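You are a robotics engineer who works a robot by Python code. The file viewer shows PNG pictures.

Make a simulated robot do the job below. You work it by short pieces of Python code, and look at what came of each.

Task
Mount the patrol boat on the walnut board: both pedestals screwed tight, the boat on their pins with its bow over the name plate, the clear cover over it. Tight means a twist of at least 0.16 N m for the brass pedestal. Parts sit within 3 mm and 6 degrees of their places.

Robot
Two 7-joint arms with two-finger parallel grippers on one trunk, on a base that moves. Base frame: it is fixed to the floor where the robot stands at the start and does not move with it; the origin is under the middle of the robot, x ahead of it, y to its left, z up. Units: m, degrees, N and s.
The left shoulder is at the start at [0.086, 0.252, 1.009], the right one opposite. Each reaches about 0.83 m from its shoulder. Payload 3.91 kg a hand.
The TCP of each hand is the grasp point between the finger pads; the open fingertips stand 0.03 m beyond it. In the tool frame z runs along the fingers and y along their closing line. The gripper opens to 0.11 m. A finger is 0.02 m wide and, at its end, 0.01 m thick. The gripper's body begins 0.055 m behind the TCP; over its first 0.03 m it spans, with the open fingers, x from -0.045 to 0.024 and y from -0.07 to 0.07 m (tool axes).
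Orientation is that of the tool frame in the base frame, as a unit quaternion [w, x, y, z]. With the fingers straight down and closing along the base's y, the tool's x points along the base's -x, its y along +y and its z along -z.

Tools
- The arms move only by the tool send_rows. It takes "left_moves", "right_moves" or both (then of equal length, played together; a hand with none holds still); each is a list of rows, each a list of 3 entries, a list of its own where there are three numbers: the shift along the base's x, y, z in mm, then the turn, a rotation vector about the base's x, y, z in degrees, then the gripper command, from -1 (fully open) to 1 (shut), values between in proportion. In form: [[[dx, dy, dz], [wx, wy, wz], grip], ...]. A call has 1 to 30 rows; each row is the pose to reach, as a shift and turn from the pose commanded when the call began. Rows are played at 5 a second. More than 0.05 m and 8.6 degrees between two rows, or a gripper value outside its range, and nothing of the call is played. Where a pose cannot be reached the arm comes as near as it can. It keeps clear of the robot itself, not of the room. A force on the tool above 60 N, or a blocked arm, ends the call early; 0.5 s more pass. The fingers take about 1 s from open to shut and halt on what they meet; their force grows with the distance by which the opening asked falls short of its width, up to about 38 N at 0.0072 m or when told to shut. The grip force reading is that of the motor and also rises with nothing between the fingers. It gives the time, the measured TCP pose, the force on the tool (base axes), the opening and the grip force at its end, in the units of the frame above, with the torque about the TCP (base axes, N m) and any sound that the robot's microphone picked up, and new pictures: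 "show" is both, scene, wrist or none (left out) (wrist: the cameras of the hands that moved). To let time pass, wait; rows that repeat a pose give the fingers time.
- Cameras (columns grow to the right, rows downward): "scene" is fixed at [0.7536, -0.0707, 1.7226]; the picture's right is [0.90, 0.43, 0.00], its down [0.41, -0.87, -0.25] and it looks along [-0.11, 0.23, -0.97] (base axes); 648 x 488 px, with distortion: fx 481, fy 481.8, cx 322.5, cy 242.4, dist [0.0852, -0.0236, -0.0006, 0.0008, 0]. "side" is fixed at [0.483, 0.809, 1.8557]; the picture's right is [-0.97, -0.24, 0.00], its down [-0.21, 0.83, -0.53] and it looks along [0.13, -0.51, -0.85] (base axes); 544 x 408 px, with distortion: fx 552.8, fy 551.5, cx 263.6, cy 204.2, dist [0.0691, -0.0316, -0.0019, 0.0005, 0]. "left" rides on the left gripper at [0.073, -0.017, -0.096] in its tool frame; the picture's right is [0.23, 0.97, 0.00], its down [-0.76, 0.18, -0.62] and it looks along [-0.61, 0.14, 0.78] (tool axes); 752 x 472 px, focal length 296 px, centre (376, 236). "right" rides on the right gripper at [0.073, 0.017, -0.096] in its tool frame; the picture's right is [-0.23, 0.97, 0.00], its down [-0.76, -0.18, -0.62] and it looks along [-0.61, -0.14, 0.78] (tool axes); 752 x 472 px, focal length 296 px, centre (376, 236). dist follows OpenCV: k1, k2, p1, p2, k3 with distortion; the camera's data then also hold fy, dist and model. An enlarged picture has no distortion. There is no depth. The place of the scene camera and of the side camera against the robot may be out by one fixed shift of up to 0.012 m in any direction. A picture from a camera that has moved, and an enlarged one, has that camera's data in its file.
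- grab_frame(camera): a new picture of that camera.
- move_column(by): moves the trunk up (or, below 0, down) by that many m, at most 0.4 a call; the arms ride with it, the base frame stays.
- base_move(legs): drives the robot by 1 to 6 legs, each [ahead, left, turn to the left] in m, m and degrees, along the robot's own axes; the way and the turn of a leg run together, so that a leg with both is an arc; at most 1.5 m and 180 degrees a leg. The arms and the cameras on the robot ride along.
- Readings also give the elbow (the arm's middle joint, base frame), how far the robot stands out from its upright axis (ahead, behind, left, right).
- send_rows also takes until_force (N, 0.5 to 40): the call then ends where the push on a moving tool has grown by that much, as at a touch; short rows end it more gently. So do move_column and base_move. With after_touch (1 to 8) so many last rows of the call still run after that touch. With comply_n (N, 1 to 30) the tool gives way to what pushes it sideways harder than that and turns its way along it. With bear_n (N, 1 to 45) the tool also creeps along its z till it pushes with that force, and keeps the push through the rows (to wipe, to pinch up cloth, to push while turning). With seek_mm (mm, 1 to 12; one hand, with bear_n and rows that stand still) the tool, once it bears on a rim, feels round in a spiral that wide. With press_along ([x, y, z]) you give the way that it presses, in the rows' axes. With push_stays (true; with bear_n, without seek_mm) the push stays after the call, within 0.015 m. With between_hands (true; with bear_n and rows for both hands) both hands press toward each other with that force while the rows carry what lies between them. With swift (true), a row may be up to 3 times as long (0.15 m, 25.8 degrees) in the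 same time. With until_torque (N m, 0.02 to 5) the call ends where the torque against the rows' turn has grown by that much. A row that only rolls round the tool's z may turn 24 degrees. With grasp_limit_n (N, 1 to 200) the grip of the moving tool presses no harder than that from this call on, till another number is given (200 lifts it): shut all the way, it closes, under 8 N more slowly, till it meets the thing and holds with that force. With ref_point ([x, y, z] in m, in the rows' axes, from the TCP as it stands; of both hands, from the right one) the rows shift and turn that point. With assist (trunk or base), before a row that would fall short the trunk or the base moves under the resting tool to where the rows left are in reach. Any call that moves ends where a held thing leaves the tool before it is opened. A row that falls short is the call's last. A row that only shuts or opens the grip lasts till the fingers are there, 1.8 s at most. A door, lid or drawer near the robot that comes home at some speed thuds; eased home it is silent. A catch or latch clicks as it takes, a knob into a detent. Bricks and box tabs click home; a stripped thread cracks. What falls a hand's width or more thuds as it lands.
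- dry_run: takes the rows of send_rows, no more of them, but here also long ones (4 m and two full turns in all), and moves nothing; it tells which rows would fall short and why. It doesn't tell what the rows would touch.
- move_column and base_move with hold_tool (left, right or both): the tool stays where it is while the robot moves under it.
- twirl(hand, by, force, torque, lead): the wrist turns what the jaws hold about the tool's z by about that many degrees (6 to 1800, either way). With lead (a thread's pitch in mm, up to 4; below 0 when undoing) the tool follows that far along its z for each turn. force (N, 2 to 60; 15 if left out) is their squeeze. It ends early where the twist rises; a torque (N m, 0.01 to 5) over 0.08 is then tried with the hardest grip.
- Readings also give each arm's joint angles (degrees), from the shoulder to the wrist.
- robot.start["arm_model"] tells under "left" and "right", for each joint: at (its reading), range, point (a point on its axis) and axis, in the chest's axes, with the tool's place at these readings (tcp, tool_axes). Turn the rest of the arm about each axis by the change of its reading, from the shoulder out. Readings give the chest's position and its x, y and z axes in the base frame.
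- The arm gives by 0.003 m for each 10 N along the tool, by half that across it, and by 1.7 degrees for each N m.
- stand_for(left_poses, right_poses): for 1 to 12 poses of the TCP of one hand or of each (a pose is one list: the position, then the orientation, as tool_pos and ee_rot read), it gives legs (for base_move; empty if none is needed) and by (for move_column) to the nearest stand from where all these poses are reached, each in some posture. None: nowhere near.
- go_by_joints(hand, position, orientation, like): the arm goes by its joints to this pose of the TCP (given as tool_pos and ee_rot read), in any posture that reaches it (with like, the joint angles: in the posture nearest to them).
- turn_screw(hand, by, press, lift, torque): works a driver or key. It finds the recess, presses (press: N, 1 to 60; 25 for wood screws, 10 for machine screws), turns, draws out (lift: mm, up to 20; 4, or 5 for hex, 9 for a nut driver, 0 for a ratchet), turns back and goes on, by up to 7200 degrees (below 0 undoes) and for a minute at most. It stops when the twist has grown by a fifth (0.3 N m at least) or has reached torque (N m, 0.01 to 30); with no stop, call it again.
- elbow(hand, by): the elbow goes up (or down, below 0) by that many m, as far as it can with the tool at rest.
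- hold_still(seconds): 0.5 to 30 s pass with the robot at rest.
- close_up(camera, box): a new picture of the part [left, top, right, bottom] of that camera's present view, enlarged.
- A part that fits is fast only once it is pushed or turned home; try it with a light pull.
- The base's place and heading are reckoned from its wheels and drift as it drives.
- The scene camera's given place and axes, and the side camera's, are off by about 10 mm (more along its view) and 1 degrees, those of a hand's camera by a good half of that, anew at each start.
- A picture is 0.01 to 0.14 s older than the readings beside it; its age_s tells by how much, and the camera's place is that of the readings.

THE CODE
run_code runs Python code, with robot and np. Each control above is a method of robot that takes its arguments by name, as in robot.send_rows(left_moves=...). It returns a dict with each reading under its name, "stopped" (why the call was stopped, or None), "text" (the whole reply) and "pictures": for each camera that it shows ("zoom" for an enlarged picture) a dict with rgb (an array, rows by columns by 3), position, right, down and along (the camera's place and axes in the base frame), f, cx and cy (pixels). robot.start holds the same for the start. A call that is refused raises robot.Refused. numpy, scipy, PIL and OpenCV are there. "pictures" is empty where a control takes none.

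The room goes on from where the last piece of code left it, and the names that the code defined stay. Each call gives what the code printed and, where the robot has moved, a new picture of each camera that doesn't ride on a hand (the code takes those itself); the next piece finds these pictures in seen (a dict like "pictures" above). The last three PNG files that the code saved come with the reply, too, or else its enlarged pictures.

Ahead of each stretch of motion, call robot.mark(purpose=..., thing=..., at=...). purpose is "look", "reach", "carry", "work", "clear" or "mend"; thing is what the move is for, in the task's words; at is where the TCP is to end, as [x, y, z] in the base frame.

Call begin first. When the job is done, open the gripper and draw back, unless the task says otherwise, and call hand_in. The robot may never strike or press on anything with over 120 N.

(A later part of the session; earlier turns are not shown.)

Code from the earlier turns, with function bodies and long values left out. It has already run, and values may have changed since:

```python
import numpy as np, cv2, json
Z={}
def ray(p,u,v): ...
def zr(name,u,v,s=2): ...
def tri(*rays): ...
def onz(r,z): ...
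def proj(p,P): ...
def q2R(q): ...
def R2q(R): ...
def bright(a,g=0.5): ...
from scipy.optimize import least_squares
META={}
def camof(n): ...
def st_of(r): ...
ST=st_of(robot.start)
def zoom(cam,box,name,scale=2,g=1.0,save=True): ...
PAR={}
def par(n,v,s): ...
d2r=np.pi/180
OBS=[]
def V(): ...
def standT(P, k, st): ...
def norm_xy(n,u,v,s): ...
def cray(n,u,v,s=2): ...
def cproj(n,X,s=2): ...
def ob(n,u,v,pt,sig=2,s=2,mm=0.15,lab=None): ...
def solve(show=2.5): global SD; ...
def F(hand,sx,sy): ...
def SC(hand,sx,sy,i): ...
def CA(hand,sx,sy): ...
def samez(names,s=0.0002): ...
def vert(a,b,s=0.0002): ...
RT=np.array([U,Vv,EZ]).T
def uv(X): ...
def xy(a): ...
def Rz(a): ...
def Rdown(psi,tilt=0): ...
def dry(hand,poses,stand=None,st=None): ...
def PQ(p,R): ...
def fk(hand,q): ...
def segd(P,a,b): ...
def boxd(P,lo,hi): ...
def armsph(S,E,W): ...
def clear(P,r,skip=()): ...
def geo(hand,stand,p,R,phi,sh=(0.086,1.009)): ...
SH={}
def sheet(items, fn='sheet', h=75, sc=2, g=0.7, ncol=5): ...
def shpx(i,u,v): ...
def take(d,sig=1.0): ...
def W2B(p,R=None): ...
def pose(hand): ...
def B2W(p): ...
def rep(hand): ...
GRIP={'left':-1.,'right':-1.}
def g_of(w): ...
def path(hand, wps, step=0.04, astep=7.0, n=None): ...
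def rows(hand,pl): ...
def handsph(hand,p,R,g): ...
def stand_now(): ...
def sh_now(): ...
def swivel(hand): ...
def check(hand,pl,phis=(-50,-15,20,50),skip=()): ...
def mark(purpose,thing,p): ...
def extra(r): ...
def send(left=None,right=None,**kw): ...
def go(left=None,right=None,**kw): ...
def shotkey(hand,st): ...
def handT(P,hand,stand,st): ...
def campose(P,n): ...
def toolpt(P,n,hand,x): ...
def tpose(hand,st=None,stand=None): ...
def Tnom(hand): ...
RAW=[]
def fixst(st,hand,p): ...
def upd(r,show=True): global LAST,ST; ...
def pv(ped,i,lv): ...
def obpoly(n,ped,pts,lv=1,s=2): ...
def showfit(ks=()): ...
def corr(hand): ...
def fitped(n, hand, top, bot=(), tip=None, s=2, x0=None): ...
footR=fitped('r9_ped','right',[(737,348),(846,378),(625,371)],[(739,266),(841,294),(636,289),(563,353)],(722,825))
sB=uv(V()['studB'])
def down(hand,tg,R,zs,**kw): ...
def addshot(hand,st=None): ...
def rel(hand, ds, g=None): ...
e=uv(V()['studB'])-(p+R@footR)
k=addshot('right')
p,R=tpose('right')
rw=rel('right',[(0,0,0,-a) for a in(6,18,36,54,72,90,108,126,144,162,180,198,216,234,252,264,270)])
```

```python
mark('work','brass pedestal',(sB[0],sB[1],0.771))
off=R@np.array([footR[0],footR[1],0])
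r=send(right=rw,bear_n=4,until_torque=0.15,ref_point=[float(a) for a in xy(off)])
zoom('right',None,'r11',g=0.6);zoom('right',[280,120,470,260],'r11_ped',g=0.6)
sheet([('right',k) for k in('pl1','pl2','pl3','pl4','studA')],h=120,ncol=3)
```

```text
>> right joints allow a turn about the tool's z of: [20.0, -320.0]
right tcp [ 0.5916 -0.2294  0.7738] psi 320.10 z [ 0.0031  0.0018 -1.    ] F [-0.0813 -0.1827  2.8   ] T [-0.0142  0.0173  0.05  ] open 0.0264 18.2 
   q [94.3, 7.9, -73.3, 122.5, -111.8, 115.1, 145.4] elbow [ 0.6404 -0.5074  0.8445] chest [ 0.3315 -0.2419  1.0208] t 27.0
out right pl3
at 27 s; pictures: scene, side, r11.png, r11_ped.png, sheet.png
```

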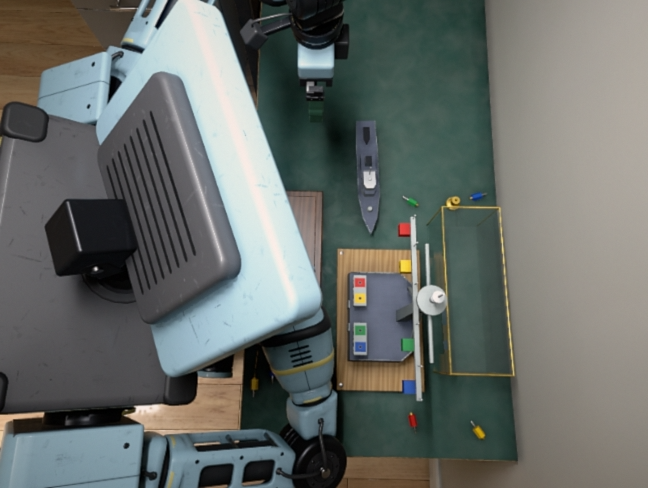

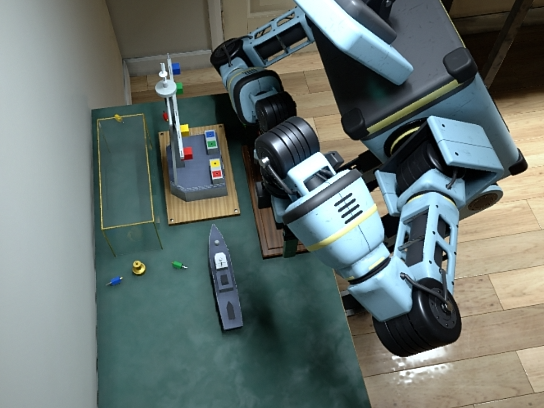

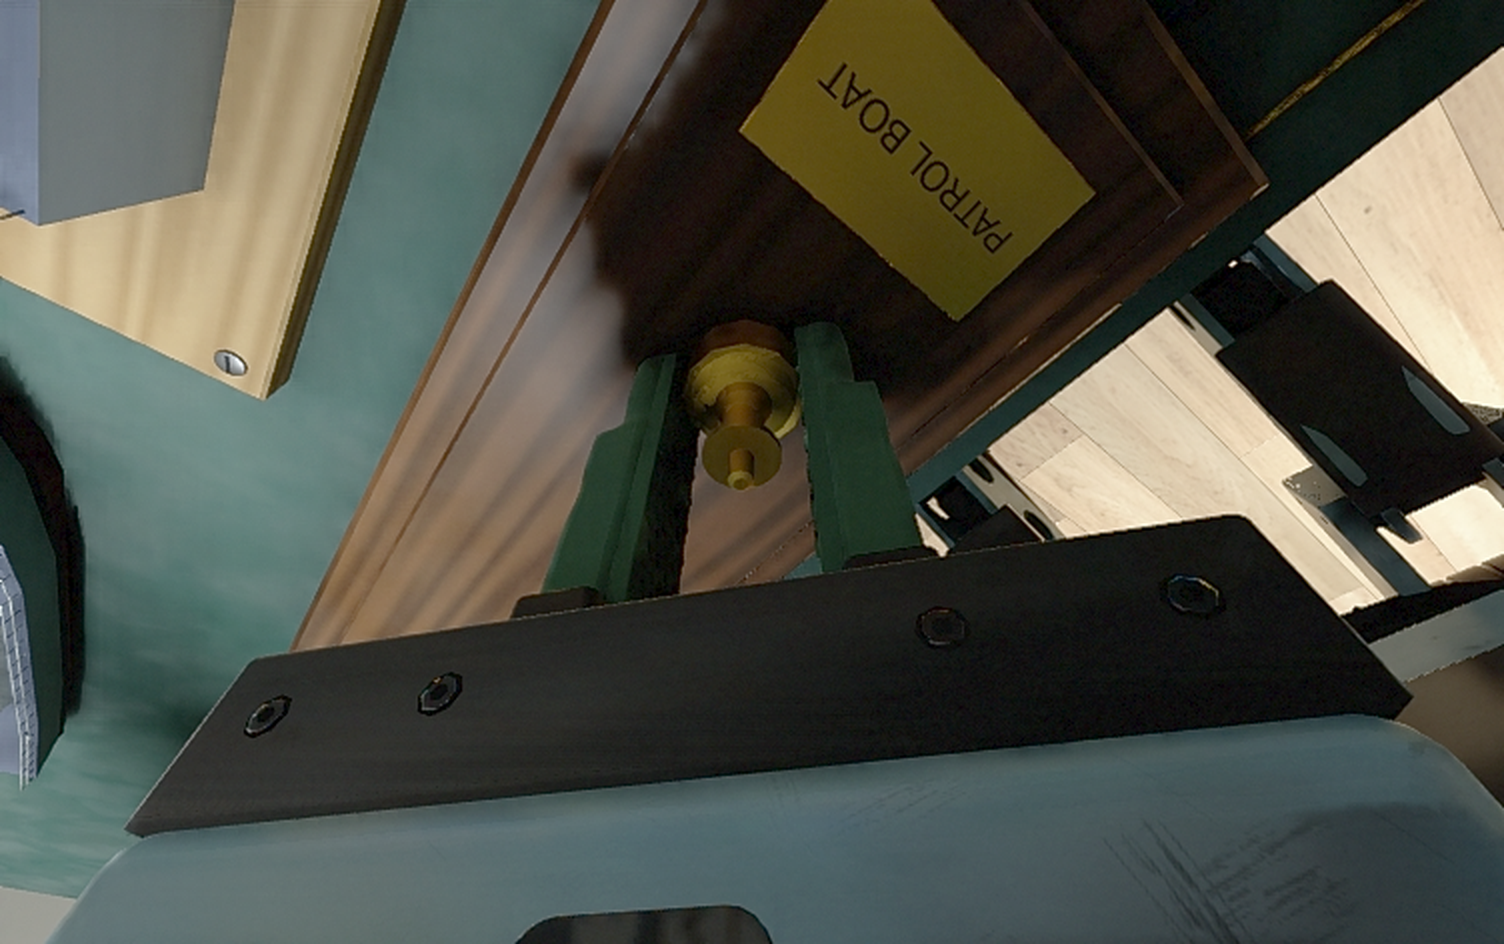

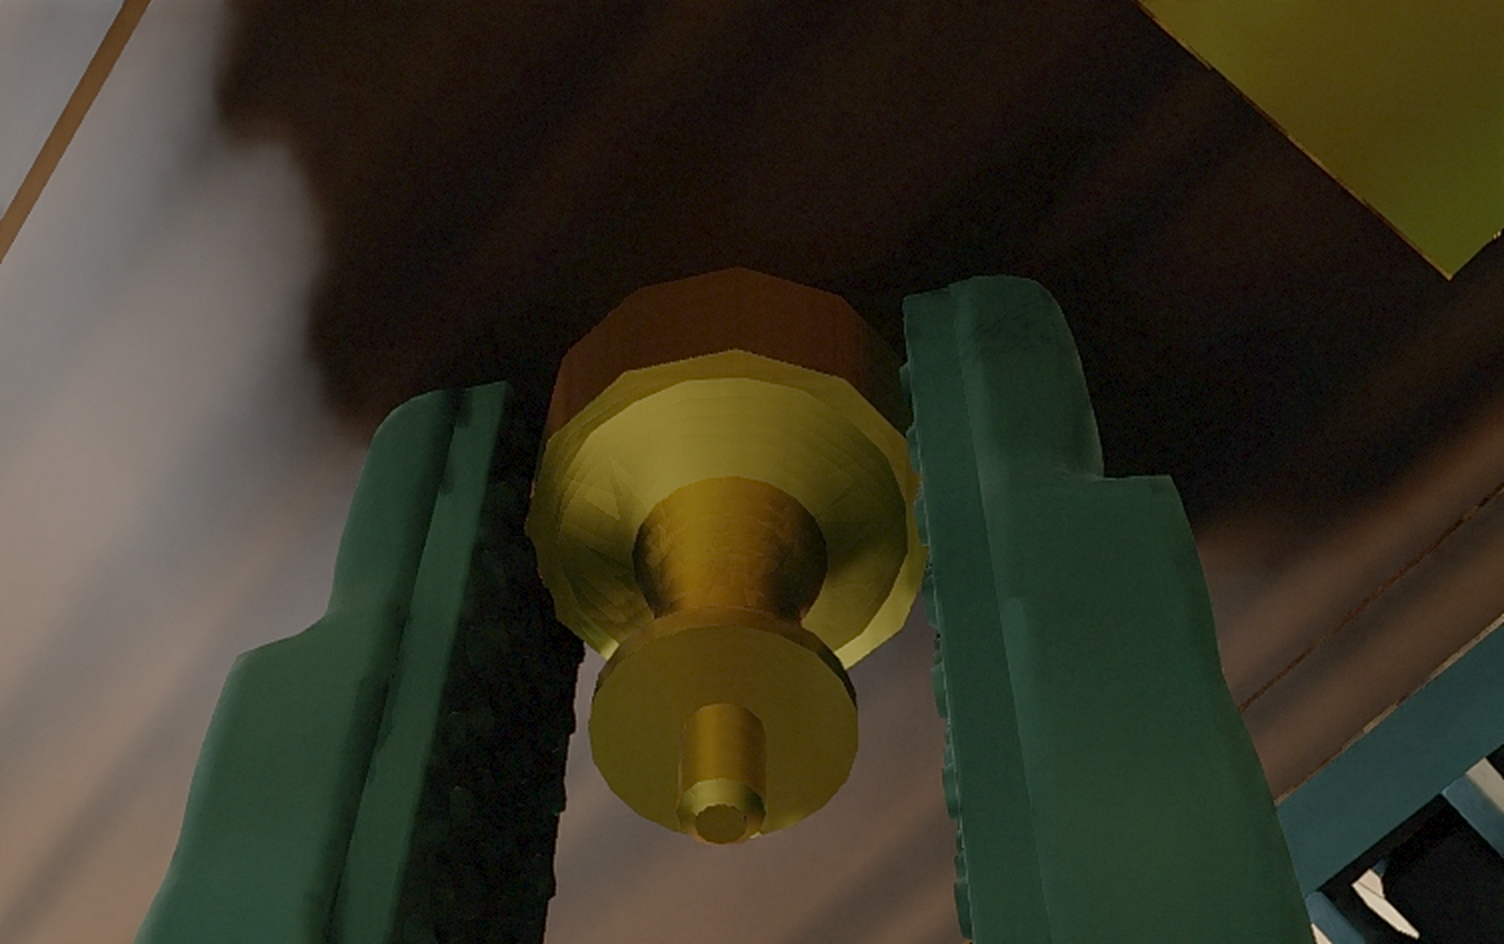

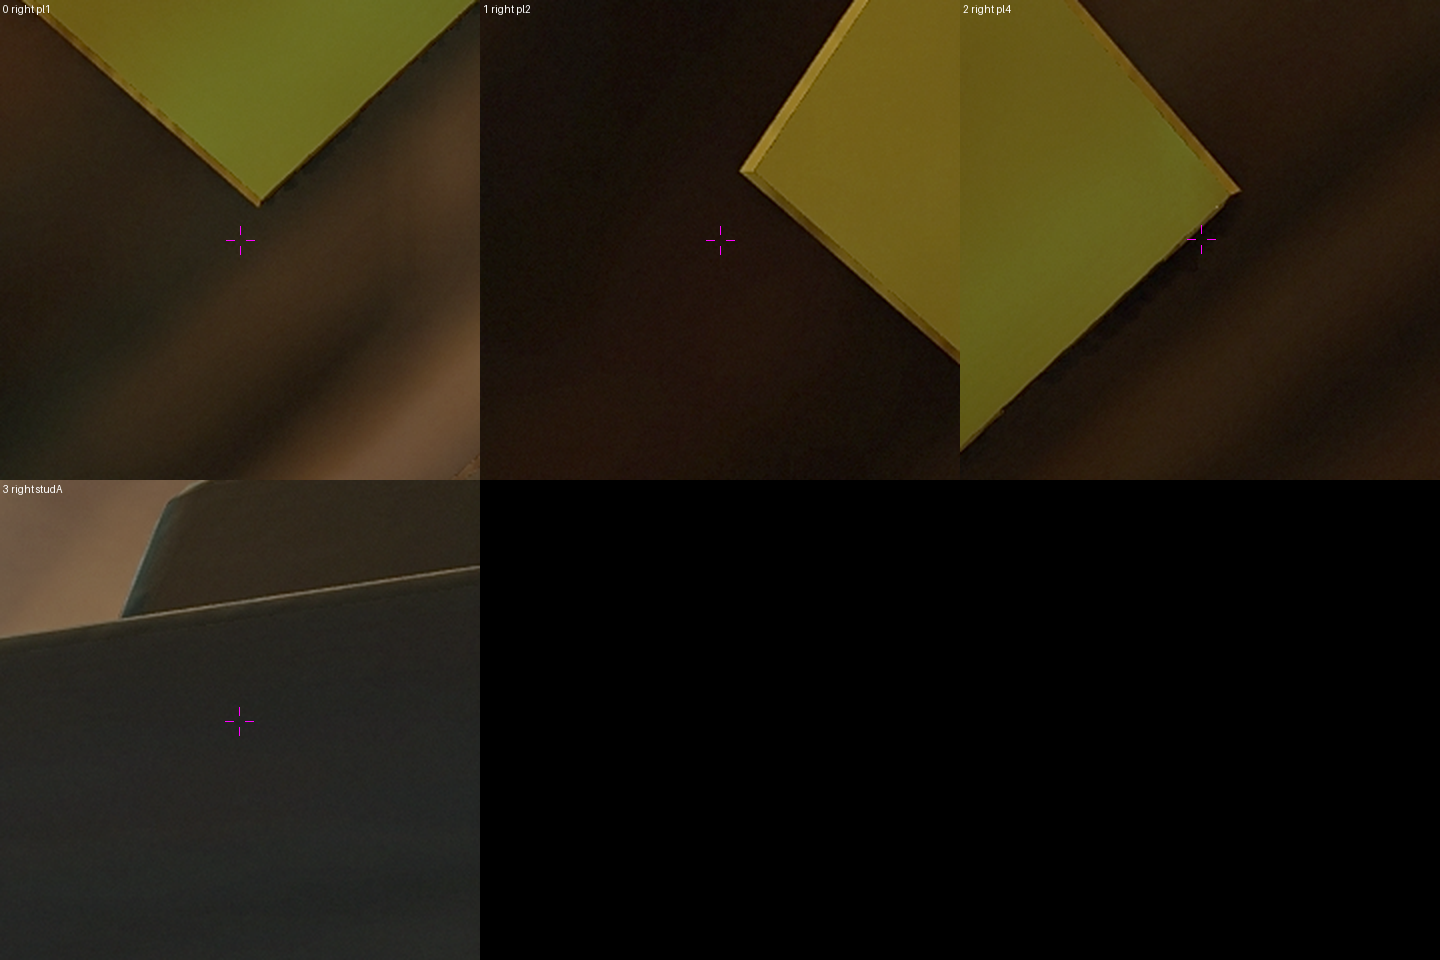

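```python
def pnp(hand,obs,sp=(.005,.005,.002),sr=(.2,.2,1.0),extra_=None):
    # obs: (picture,u,v,s,world point); gives the hand's pose (table frame) in which these points fit
    P=V();n0=obs[0][0];m=META[n0];p,R=tpose(hand,m['st'],m['stand']);c=xy(p);C=[(campose(P,o[0]),norm_xy(*o[:4]),np.array(o[4]),Z[o[0]]['f']) for o in obs]
    def f(x):
        Q=cv2.Rodrigues(x[3:].copy())[0];o=[]
        for (Rc,t),a,X,ff in C:
            q=(X-(Q@(t-c)+c+x[:3]))@(Q@Rc);o.append((q[:2]/q[2]-a)*ff/1.2)
        o.append(x/np.r_[sp,np.array(sr)*d2r]);return np.concatenate(o)
    r=least_squares(f,np.zeros(6),x_scale=.001);x=r.x;sd=np.sqrt(np.diag(np.linalg.inv(r.jac.T@r.jac)))
    print('pnp shift',uv(x[:3]),'turn',uv(x[3:])/d2r,'sd',sd[:3],'res',np.round(r.fun[:-6],1))
    return uv(c+x[:3]),RT.T@cv2.Rodrigues(x[3:].copy())[0]@RT@R
def shobs(d): return [(*shpx(i,*a),1,V()[SH[i][1]]) for i,a in d.items()]
p,R=pnp('right',shobs({0:(259,202),1:(753,172),2:(1229,194)}))
print(p,'foot->stud',uv(V()['studB'])-(p+R@footR))
zoom('scene',[245,180,345,355],'s_board2')
```

```text
pnp shift [-0.0007  0.0018  0.0007] turn [-0.0912 -0.0096  0.5122] sd [0.0001 0.0001 0.0003] res [ 0.5 -1.1 -0.5  0.1  0.1  0.9]
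[ 0.591  -0.2276  0.7745] foot->stud [-0.0006  0.0001  0.0065]
at 27 s; pictures: s_board2.png
```

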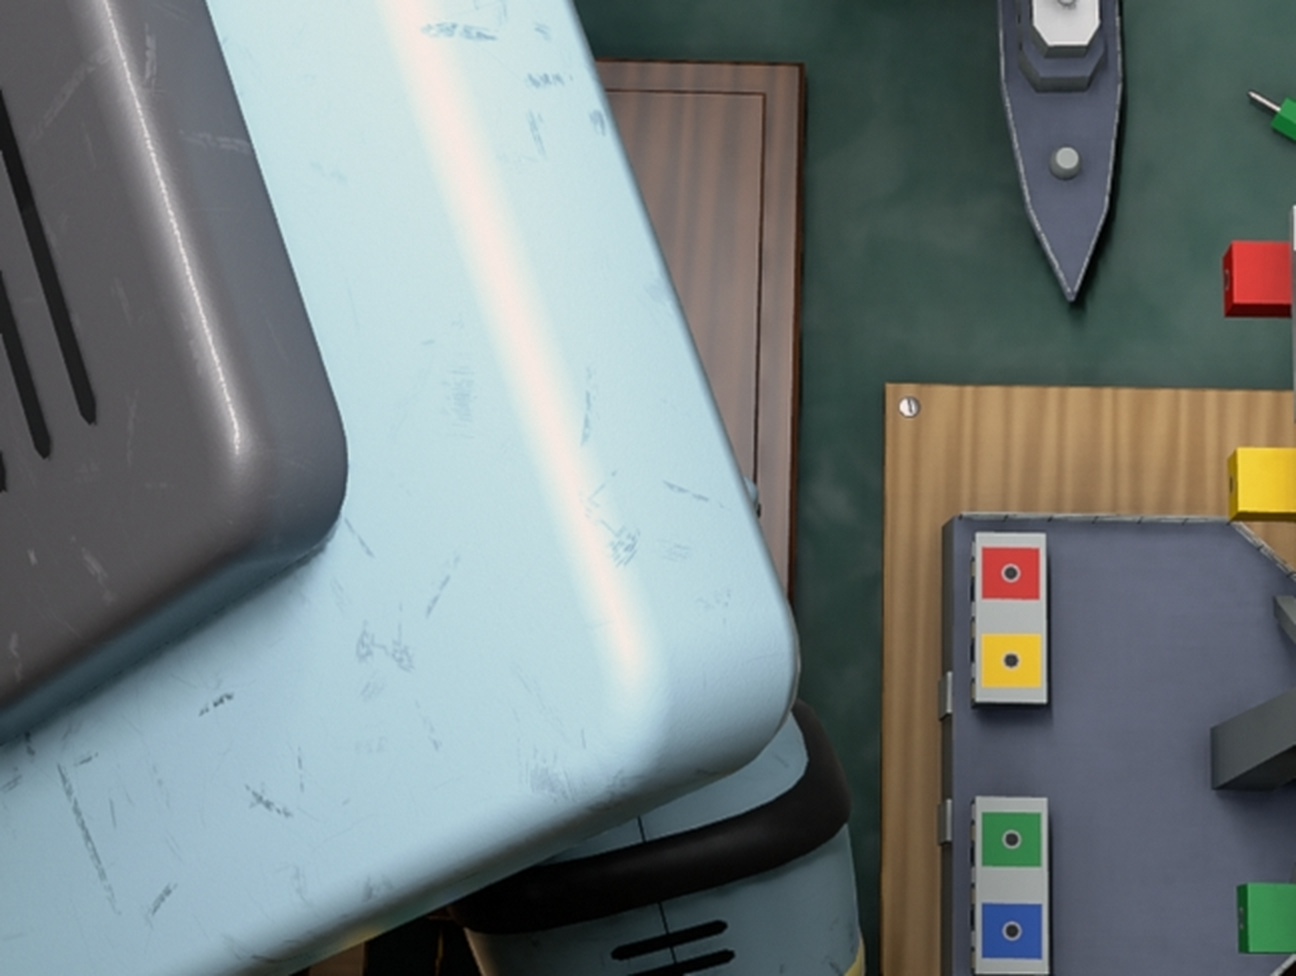

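```python
def rewind(hand,shift,A=270,lim=10):
    angs=[0,8]+list(np.linspace(8,A-8,int(np.ceil((A-16)/23.5))+1)[1:])+[A]
    s=np.array(shift);ds=[(0,0,0,0)]+[(*s,a) for a in angs[1:]]
    rw=rel(hand,ds,g_of(.037))+rel(hand,ds[-1:],1)
    return send(**{hand:rw},grasp_limit_n=lim)
def stroke(hand,A=270,step=18,tq=0.12,bear=3):
    angs=[6]+list(np.linspace(18,A-18,int(np.ceil((A-36)/step))+1))+[A-6,A]
    return send(**{hand:rel(hand,[(0,0,0,-a) for a in angs],1)},bear_n=bear,until_torque=tq)
off=R@np.array([.0007,0,0])
rewind('right',(off[0],off[1],.002))
zoom('right',[280,120,470,260],'r12_ped',g=0.6)
sheet([('right',k) for k in('pl1','pl2','pl3')],h=120,ncol=3)
```

```text
>> right joints allow a turn about the tool's z of: [290.0, -50.0]
right tcp [ 0.5918 -0.2272  0.7757] psi 230.37 z [ 0.003  -0.0037 -1.    ] F [-0.3854  0.6095  0.    ] T [-0.0264 -0.0101 -0.03  ] open 0.027 10.8 
   q [122.1, 10.4, -95.5, 122.3, -96.0, 86.9, -117.6] elbow [ 0.6817 -0.5196  0.9894] chest [ 0.3315 -0.2419  1.0207] t 31.5
at 32 s; pictures: scene, side, r12_ped.png, sheet.png
```

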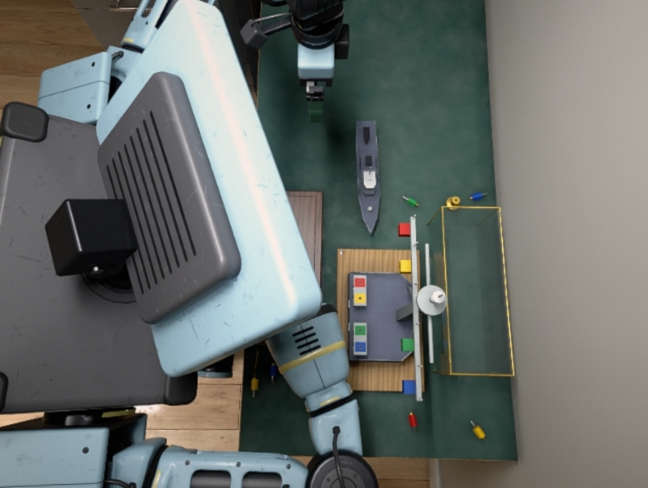

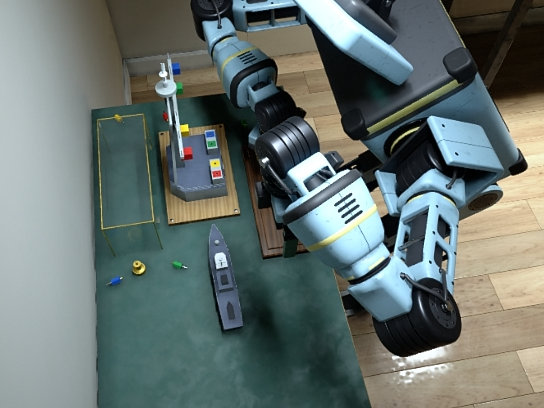

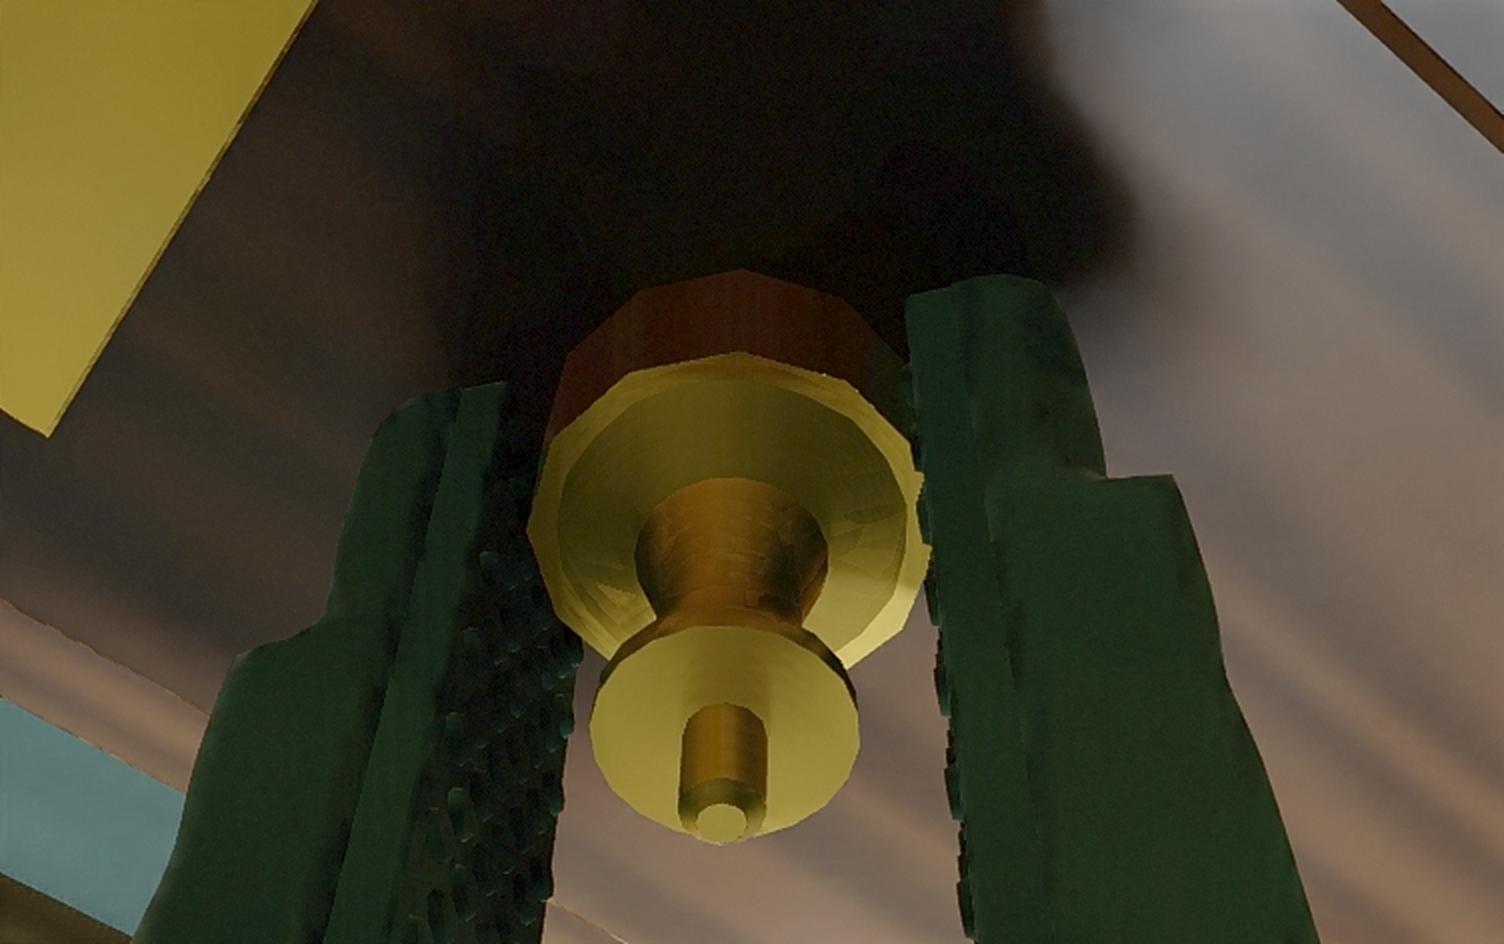

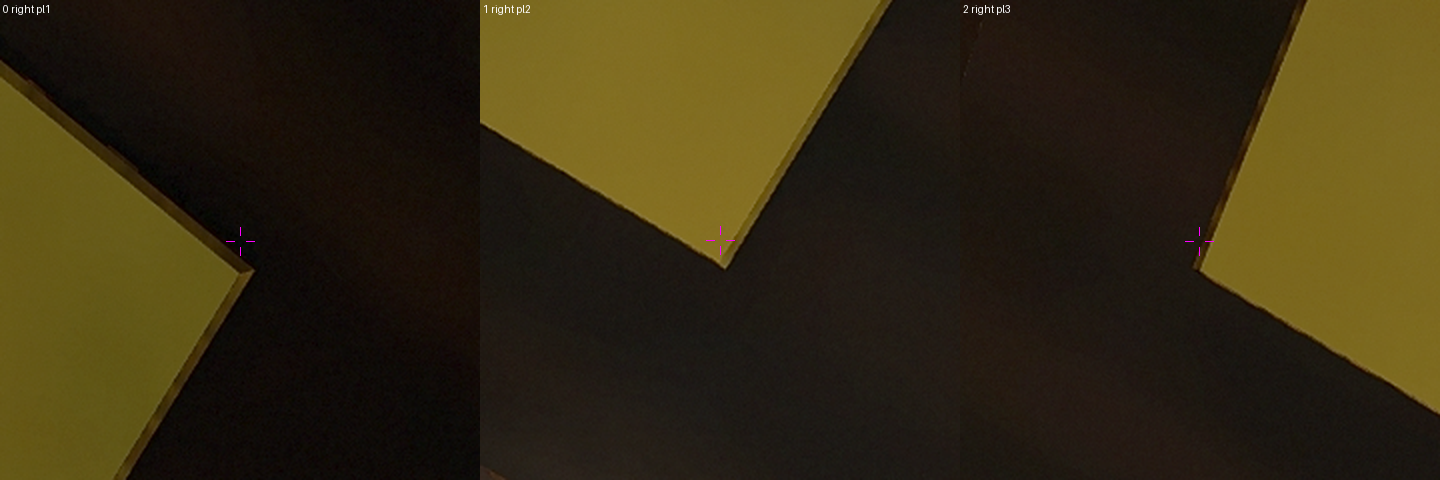

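```python
footR=fitped('r12_ped','right',[(740,352),(849,383),(629,372),(527,526),(904,630)],[(743,269),(844,298),(640,291),(567,355)],(722,823))
p,R=pnp('right',shobs({0:(239,274),1:(724,268),2:(1200,272)}))
print(p,'foot->stud',uv(V()['studB'])-(p+R@footR))
r=stroke('right')
zoom('right',[280,120,470,260],'r13_ped',g=0.6)
sheet([('right',k) for k in('pl1','pl2','pl3','pl4')],h=120,ncol=3)
```

```text
disc [ 0.     -0.0002 -0.0027] axis [0.005  0.0074 1.    ] ang 15.394072822712614 foot [0.0002 0.0001 0.031 ] rms px 0.5383762644111393
pnp shift [-0.0006 -0.0005 -0.0008] turn [ 0.0088 -0.0222 -0.1076] sd [0.0001 0.0001 0.0003] res [ 0.2 -0.1 -0.6 -0.2  0.3  0.4]
[ 0.5913 -0.2278  0.775 ] foot->stud [-0.0002 -0.      0.0067]
>> right joints allow a turn about the tool's z of: [20.0, -320.0]
right tcp [ 0.5909 -0.2286  0.7737] psi 320.10 z [ 0.003   0.0045 -1.    ] F [-0.9242 -0.3548  2.2   ] T [-0.0345  0.0701  0.    ] open 0.0269 10.1 
   q [102.7, 10.0, -79.9, 122.5, -106.4, 106.3, 148.7] elbow [ 0.6611 -0.5206  0.8834] chest [ 0.3314 -0.242   1.0208] t 35.5
out right pl3
at 36 s; pictures: scene, side, r13_ped.png, sheet.png
```

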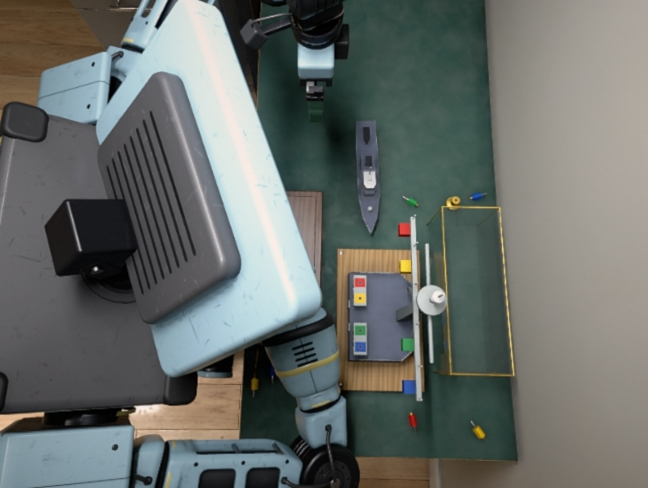

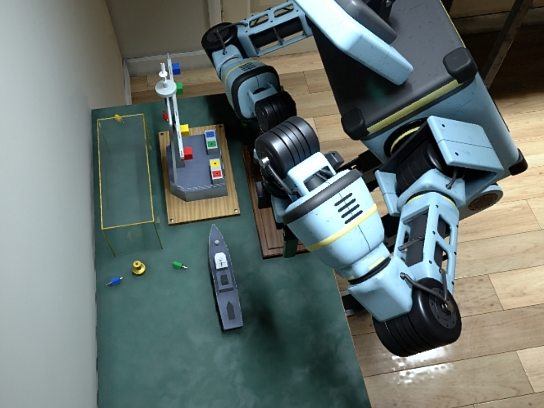

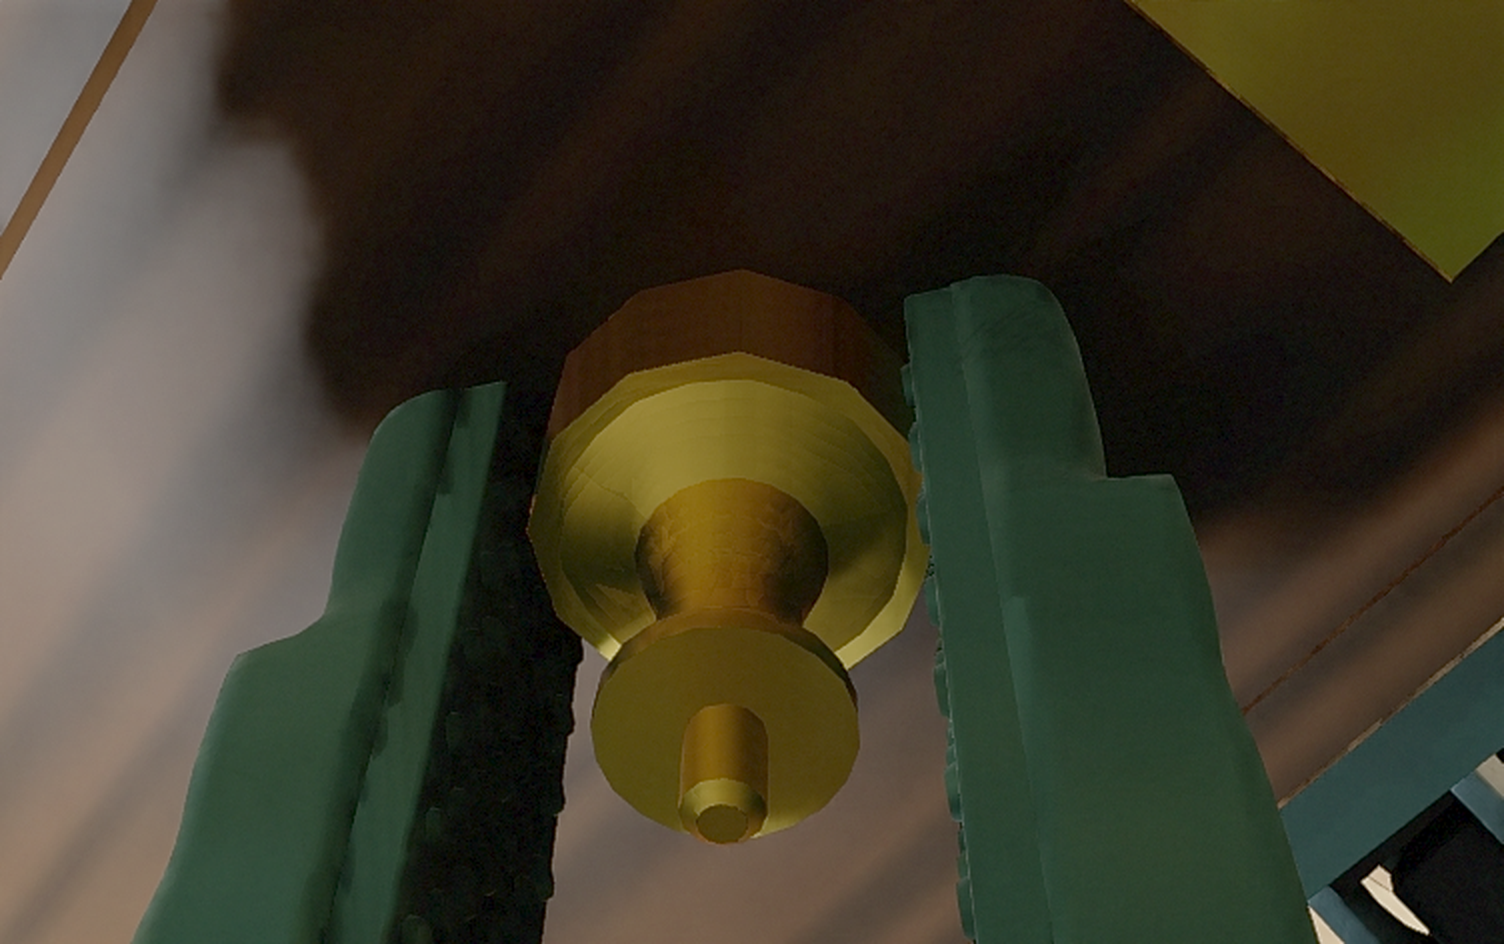

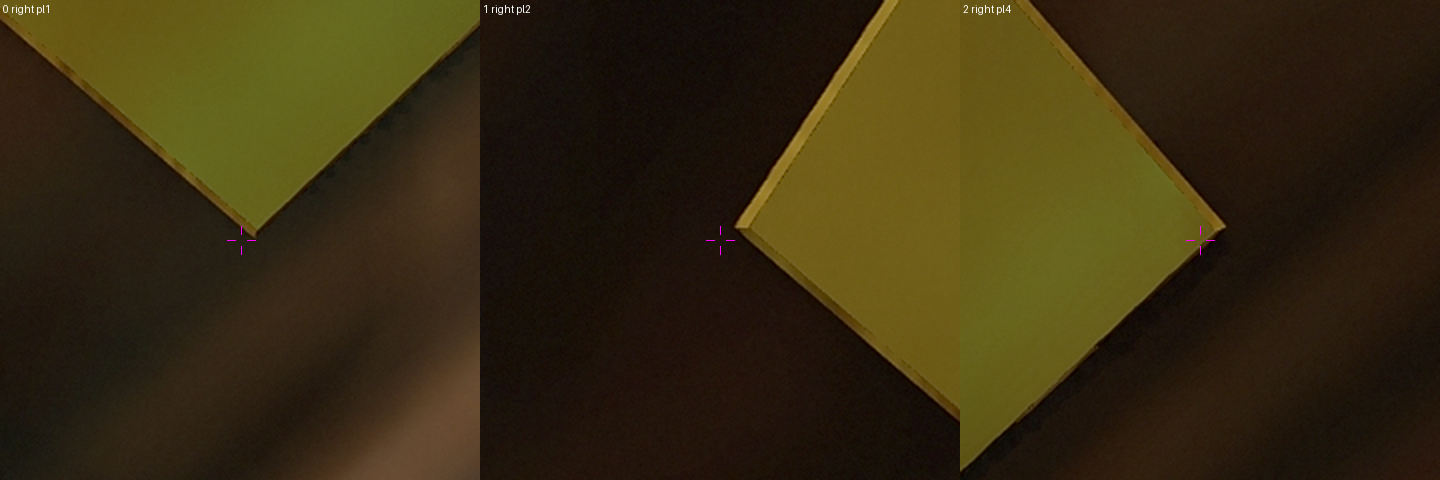

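```python
p,R=pnp('right',shobs({0:(256,232),1:(749,228),2:(1214,230)}))
e=uv(V()['studB'])-(p+R@footR);print(p,'foot->stud',e)
if e[2]>0.007:
    rewind('right',(0,0,.002))
    r=stroke('right')
    zoom('right',[280,120,470,260],'r14_ped',g=0.6)
    sheet([('right',k) for k in('pl1','pl2','pl3','pl4','studA')],h=120,ncol=3)
```

```text
pnp shift [0.0005 0.0007 0.0007] turn [-0.1217 -0.0197  0.1269] sd [0.0001 0.0001 0.0003] res [ 0.1 -1.2 -0.4  0.2  0.4  0.9]
[ 0.5913 -0.2279  0.7745] foot->stud [-0.0005  0.0001  0.0072]
>> right joints allow a turn about the tool's z of: [290.0, -50.0]
right tcp [ 0.5918 -0.2274  0.7753] psi 230.15 z [ 0.0063 -0.0076 -1.    ] F [ 0.   0.  -0.3] T [-0.0376 -0.0599 -0.03  ] open 0.027 7.6 
   q [123.1, 10.1, -96.2, 122.4, -95.5, 86.2, -117.0] elbow [ 0.682  -0.5204  0.9922] chest [ 0.3315 -0.2419  1.0205] t 40.1
>> right joints allow a turn about the tool's z of: [20.0, -320.0]
right tcp [ 0.5916 -0.2295  0.7738] psi 319.96 z [ 0.01   -0.0001 -1.    ] F [ 0.4242 -3.4728  2.7   ] T [-0.0579 -0.0071  0.02  ] open 0.0266 7.7 
   q [104.4, 10.0, -81.4, 122.6, -105.7, 105.0, 149.6] elbow [ 0.6619 -0.52    0.892 ] chest [ 0.3314 -0.2421  1.0205] t 44.1
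out right pl3
at 44 s; pictures: scene, side, r14_ped.png, sheet.png
```

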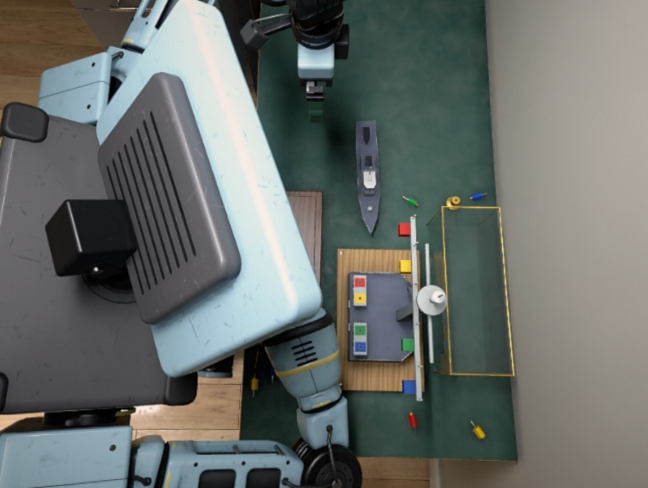

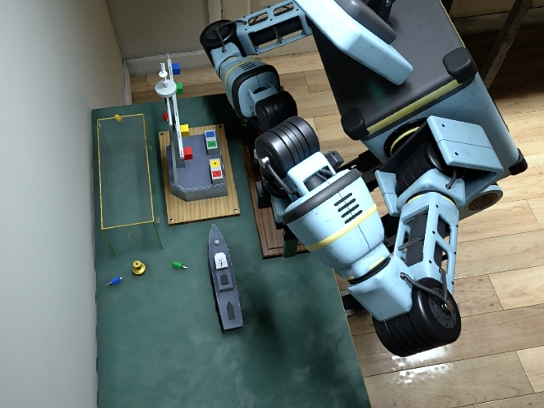

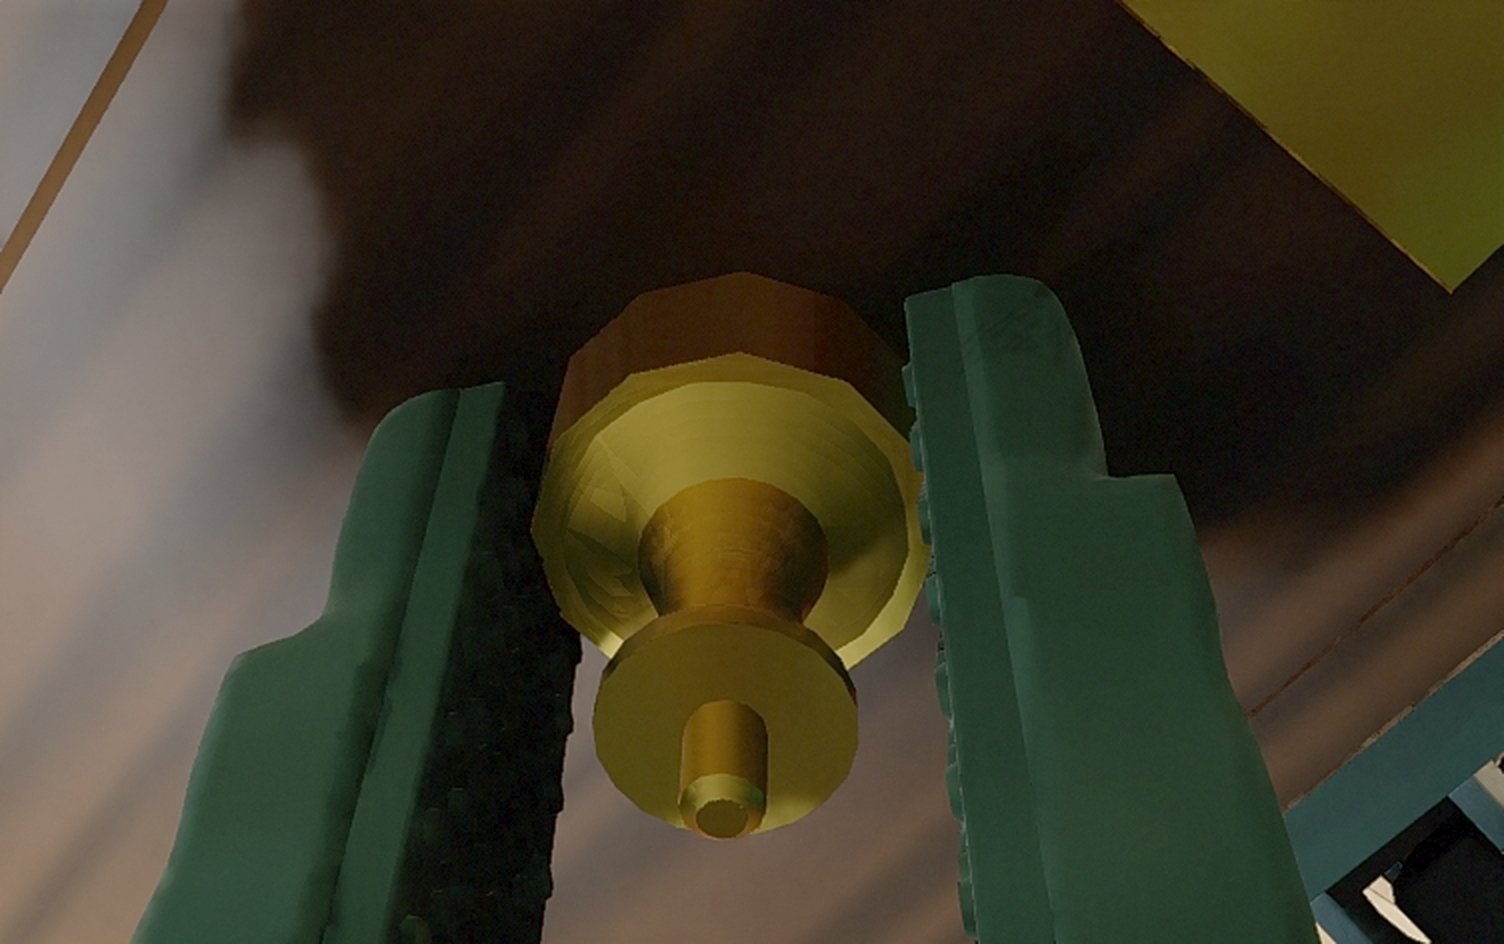

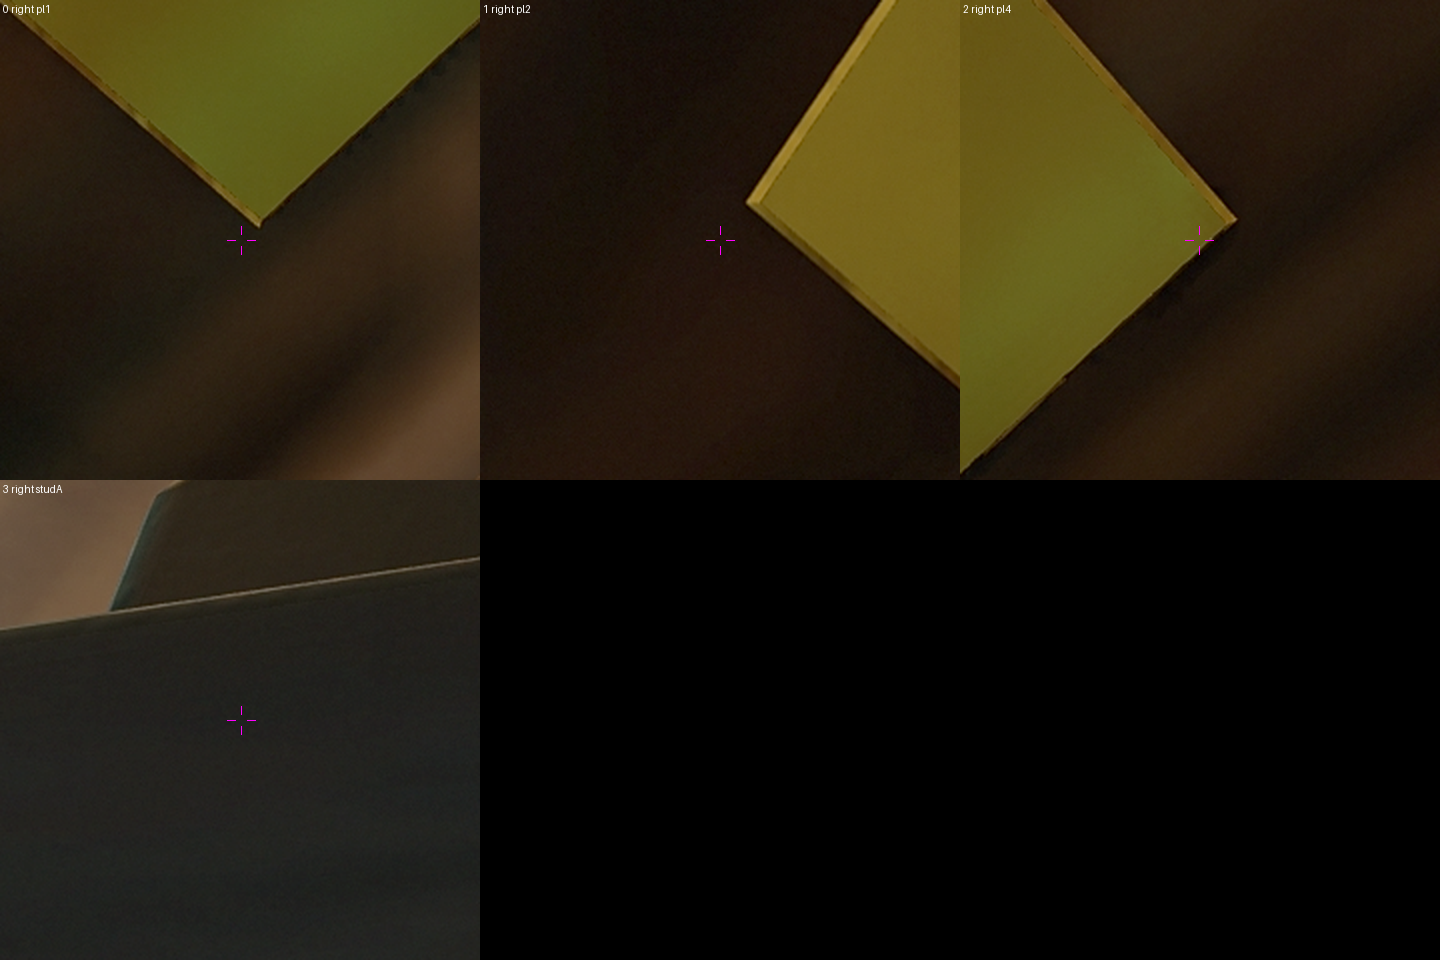

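```python
footR=fitped('r14_ped','right',[(741,352),(849,383),(631,374),(531,526),(904,629)],[(745,271),(844,301),(641,293),(569,357)],(722,818))
p,R=pnp('right',shobs({0:(261,222),1:(760,203),2:(1225,223)}))
e=uv(V()['studB'])-(p+R@footR);print(p,'foot->stud',e)
rewind('right',(0,0,.001))
r=stroke('right')
zoom('right',[280,120,470,260],'r15_ped',g=0.6)
sheet([('right',k) for k in('pl1','pl2','pl3','pl4','studA')],h=120,ncol=3)
```

```text
disc [-0.0004 -0.0003 -0.0017] axis [-0.0002  0.0086  1.    ] ang 15.240391351534868 foot [-0.0005  0.      0.032 ] rms px 0.5390333408163299
pnp shift [0.0001 0.0013 0.0008] turn [-0.0944 -0.0143  0.5156] sd [0.0001 0.0001 0.0003] res [ 0.2 -1.  -0.4  0.1  0.2  0.7]
[ 0.5916 -0.2282  0.7745] foot->stud [-0.0006 -0.      0.0081]
>> right joints allow a turn about the tool's z of: [290.0, -50.0]
right tcp [ 0.591  -0.2284  0.7737] psi 230.18 z [ 0.0064 -0.0073 -1.    ] F [ 1.3003  0.9536 -1.    ] T [-0.0264 -0.0101 -0.01  ] open 0.0266 8.2 
   q [123.9, 10.1, -96.9, 122.4, -95.3, 85.2, -117.0] elbow [ 0.6831 -0.5203  0.9961] chest [ 0.3323 -0.2428  1.0192] t 48.4
>> right joints allow a turn about the tool's z of: [20.0, -320.0]
right tcp [ 0.5902 -0.2279  0.7729] psi 320.04 z [ 0.0031  0.0017 -1.    ] F [0.4468 0.02   2.4   ] T [0.0122 0.0274 0.04  ] open 0.0268 7.6 
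   q [106.0, 10.2, -82.6, 122.5, -104.6, 103.2, 150.0] elbow [ 0.6658 -0.5206  0.8994] chest [ 0.332  -0.2428  1.0192] t 52.4
out right pl3
at 52 s; pictures: scene, side, r15_ped.png, sheet.png
```

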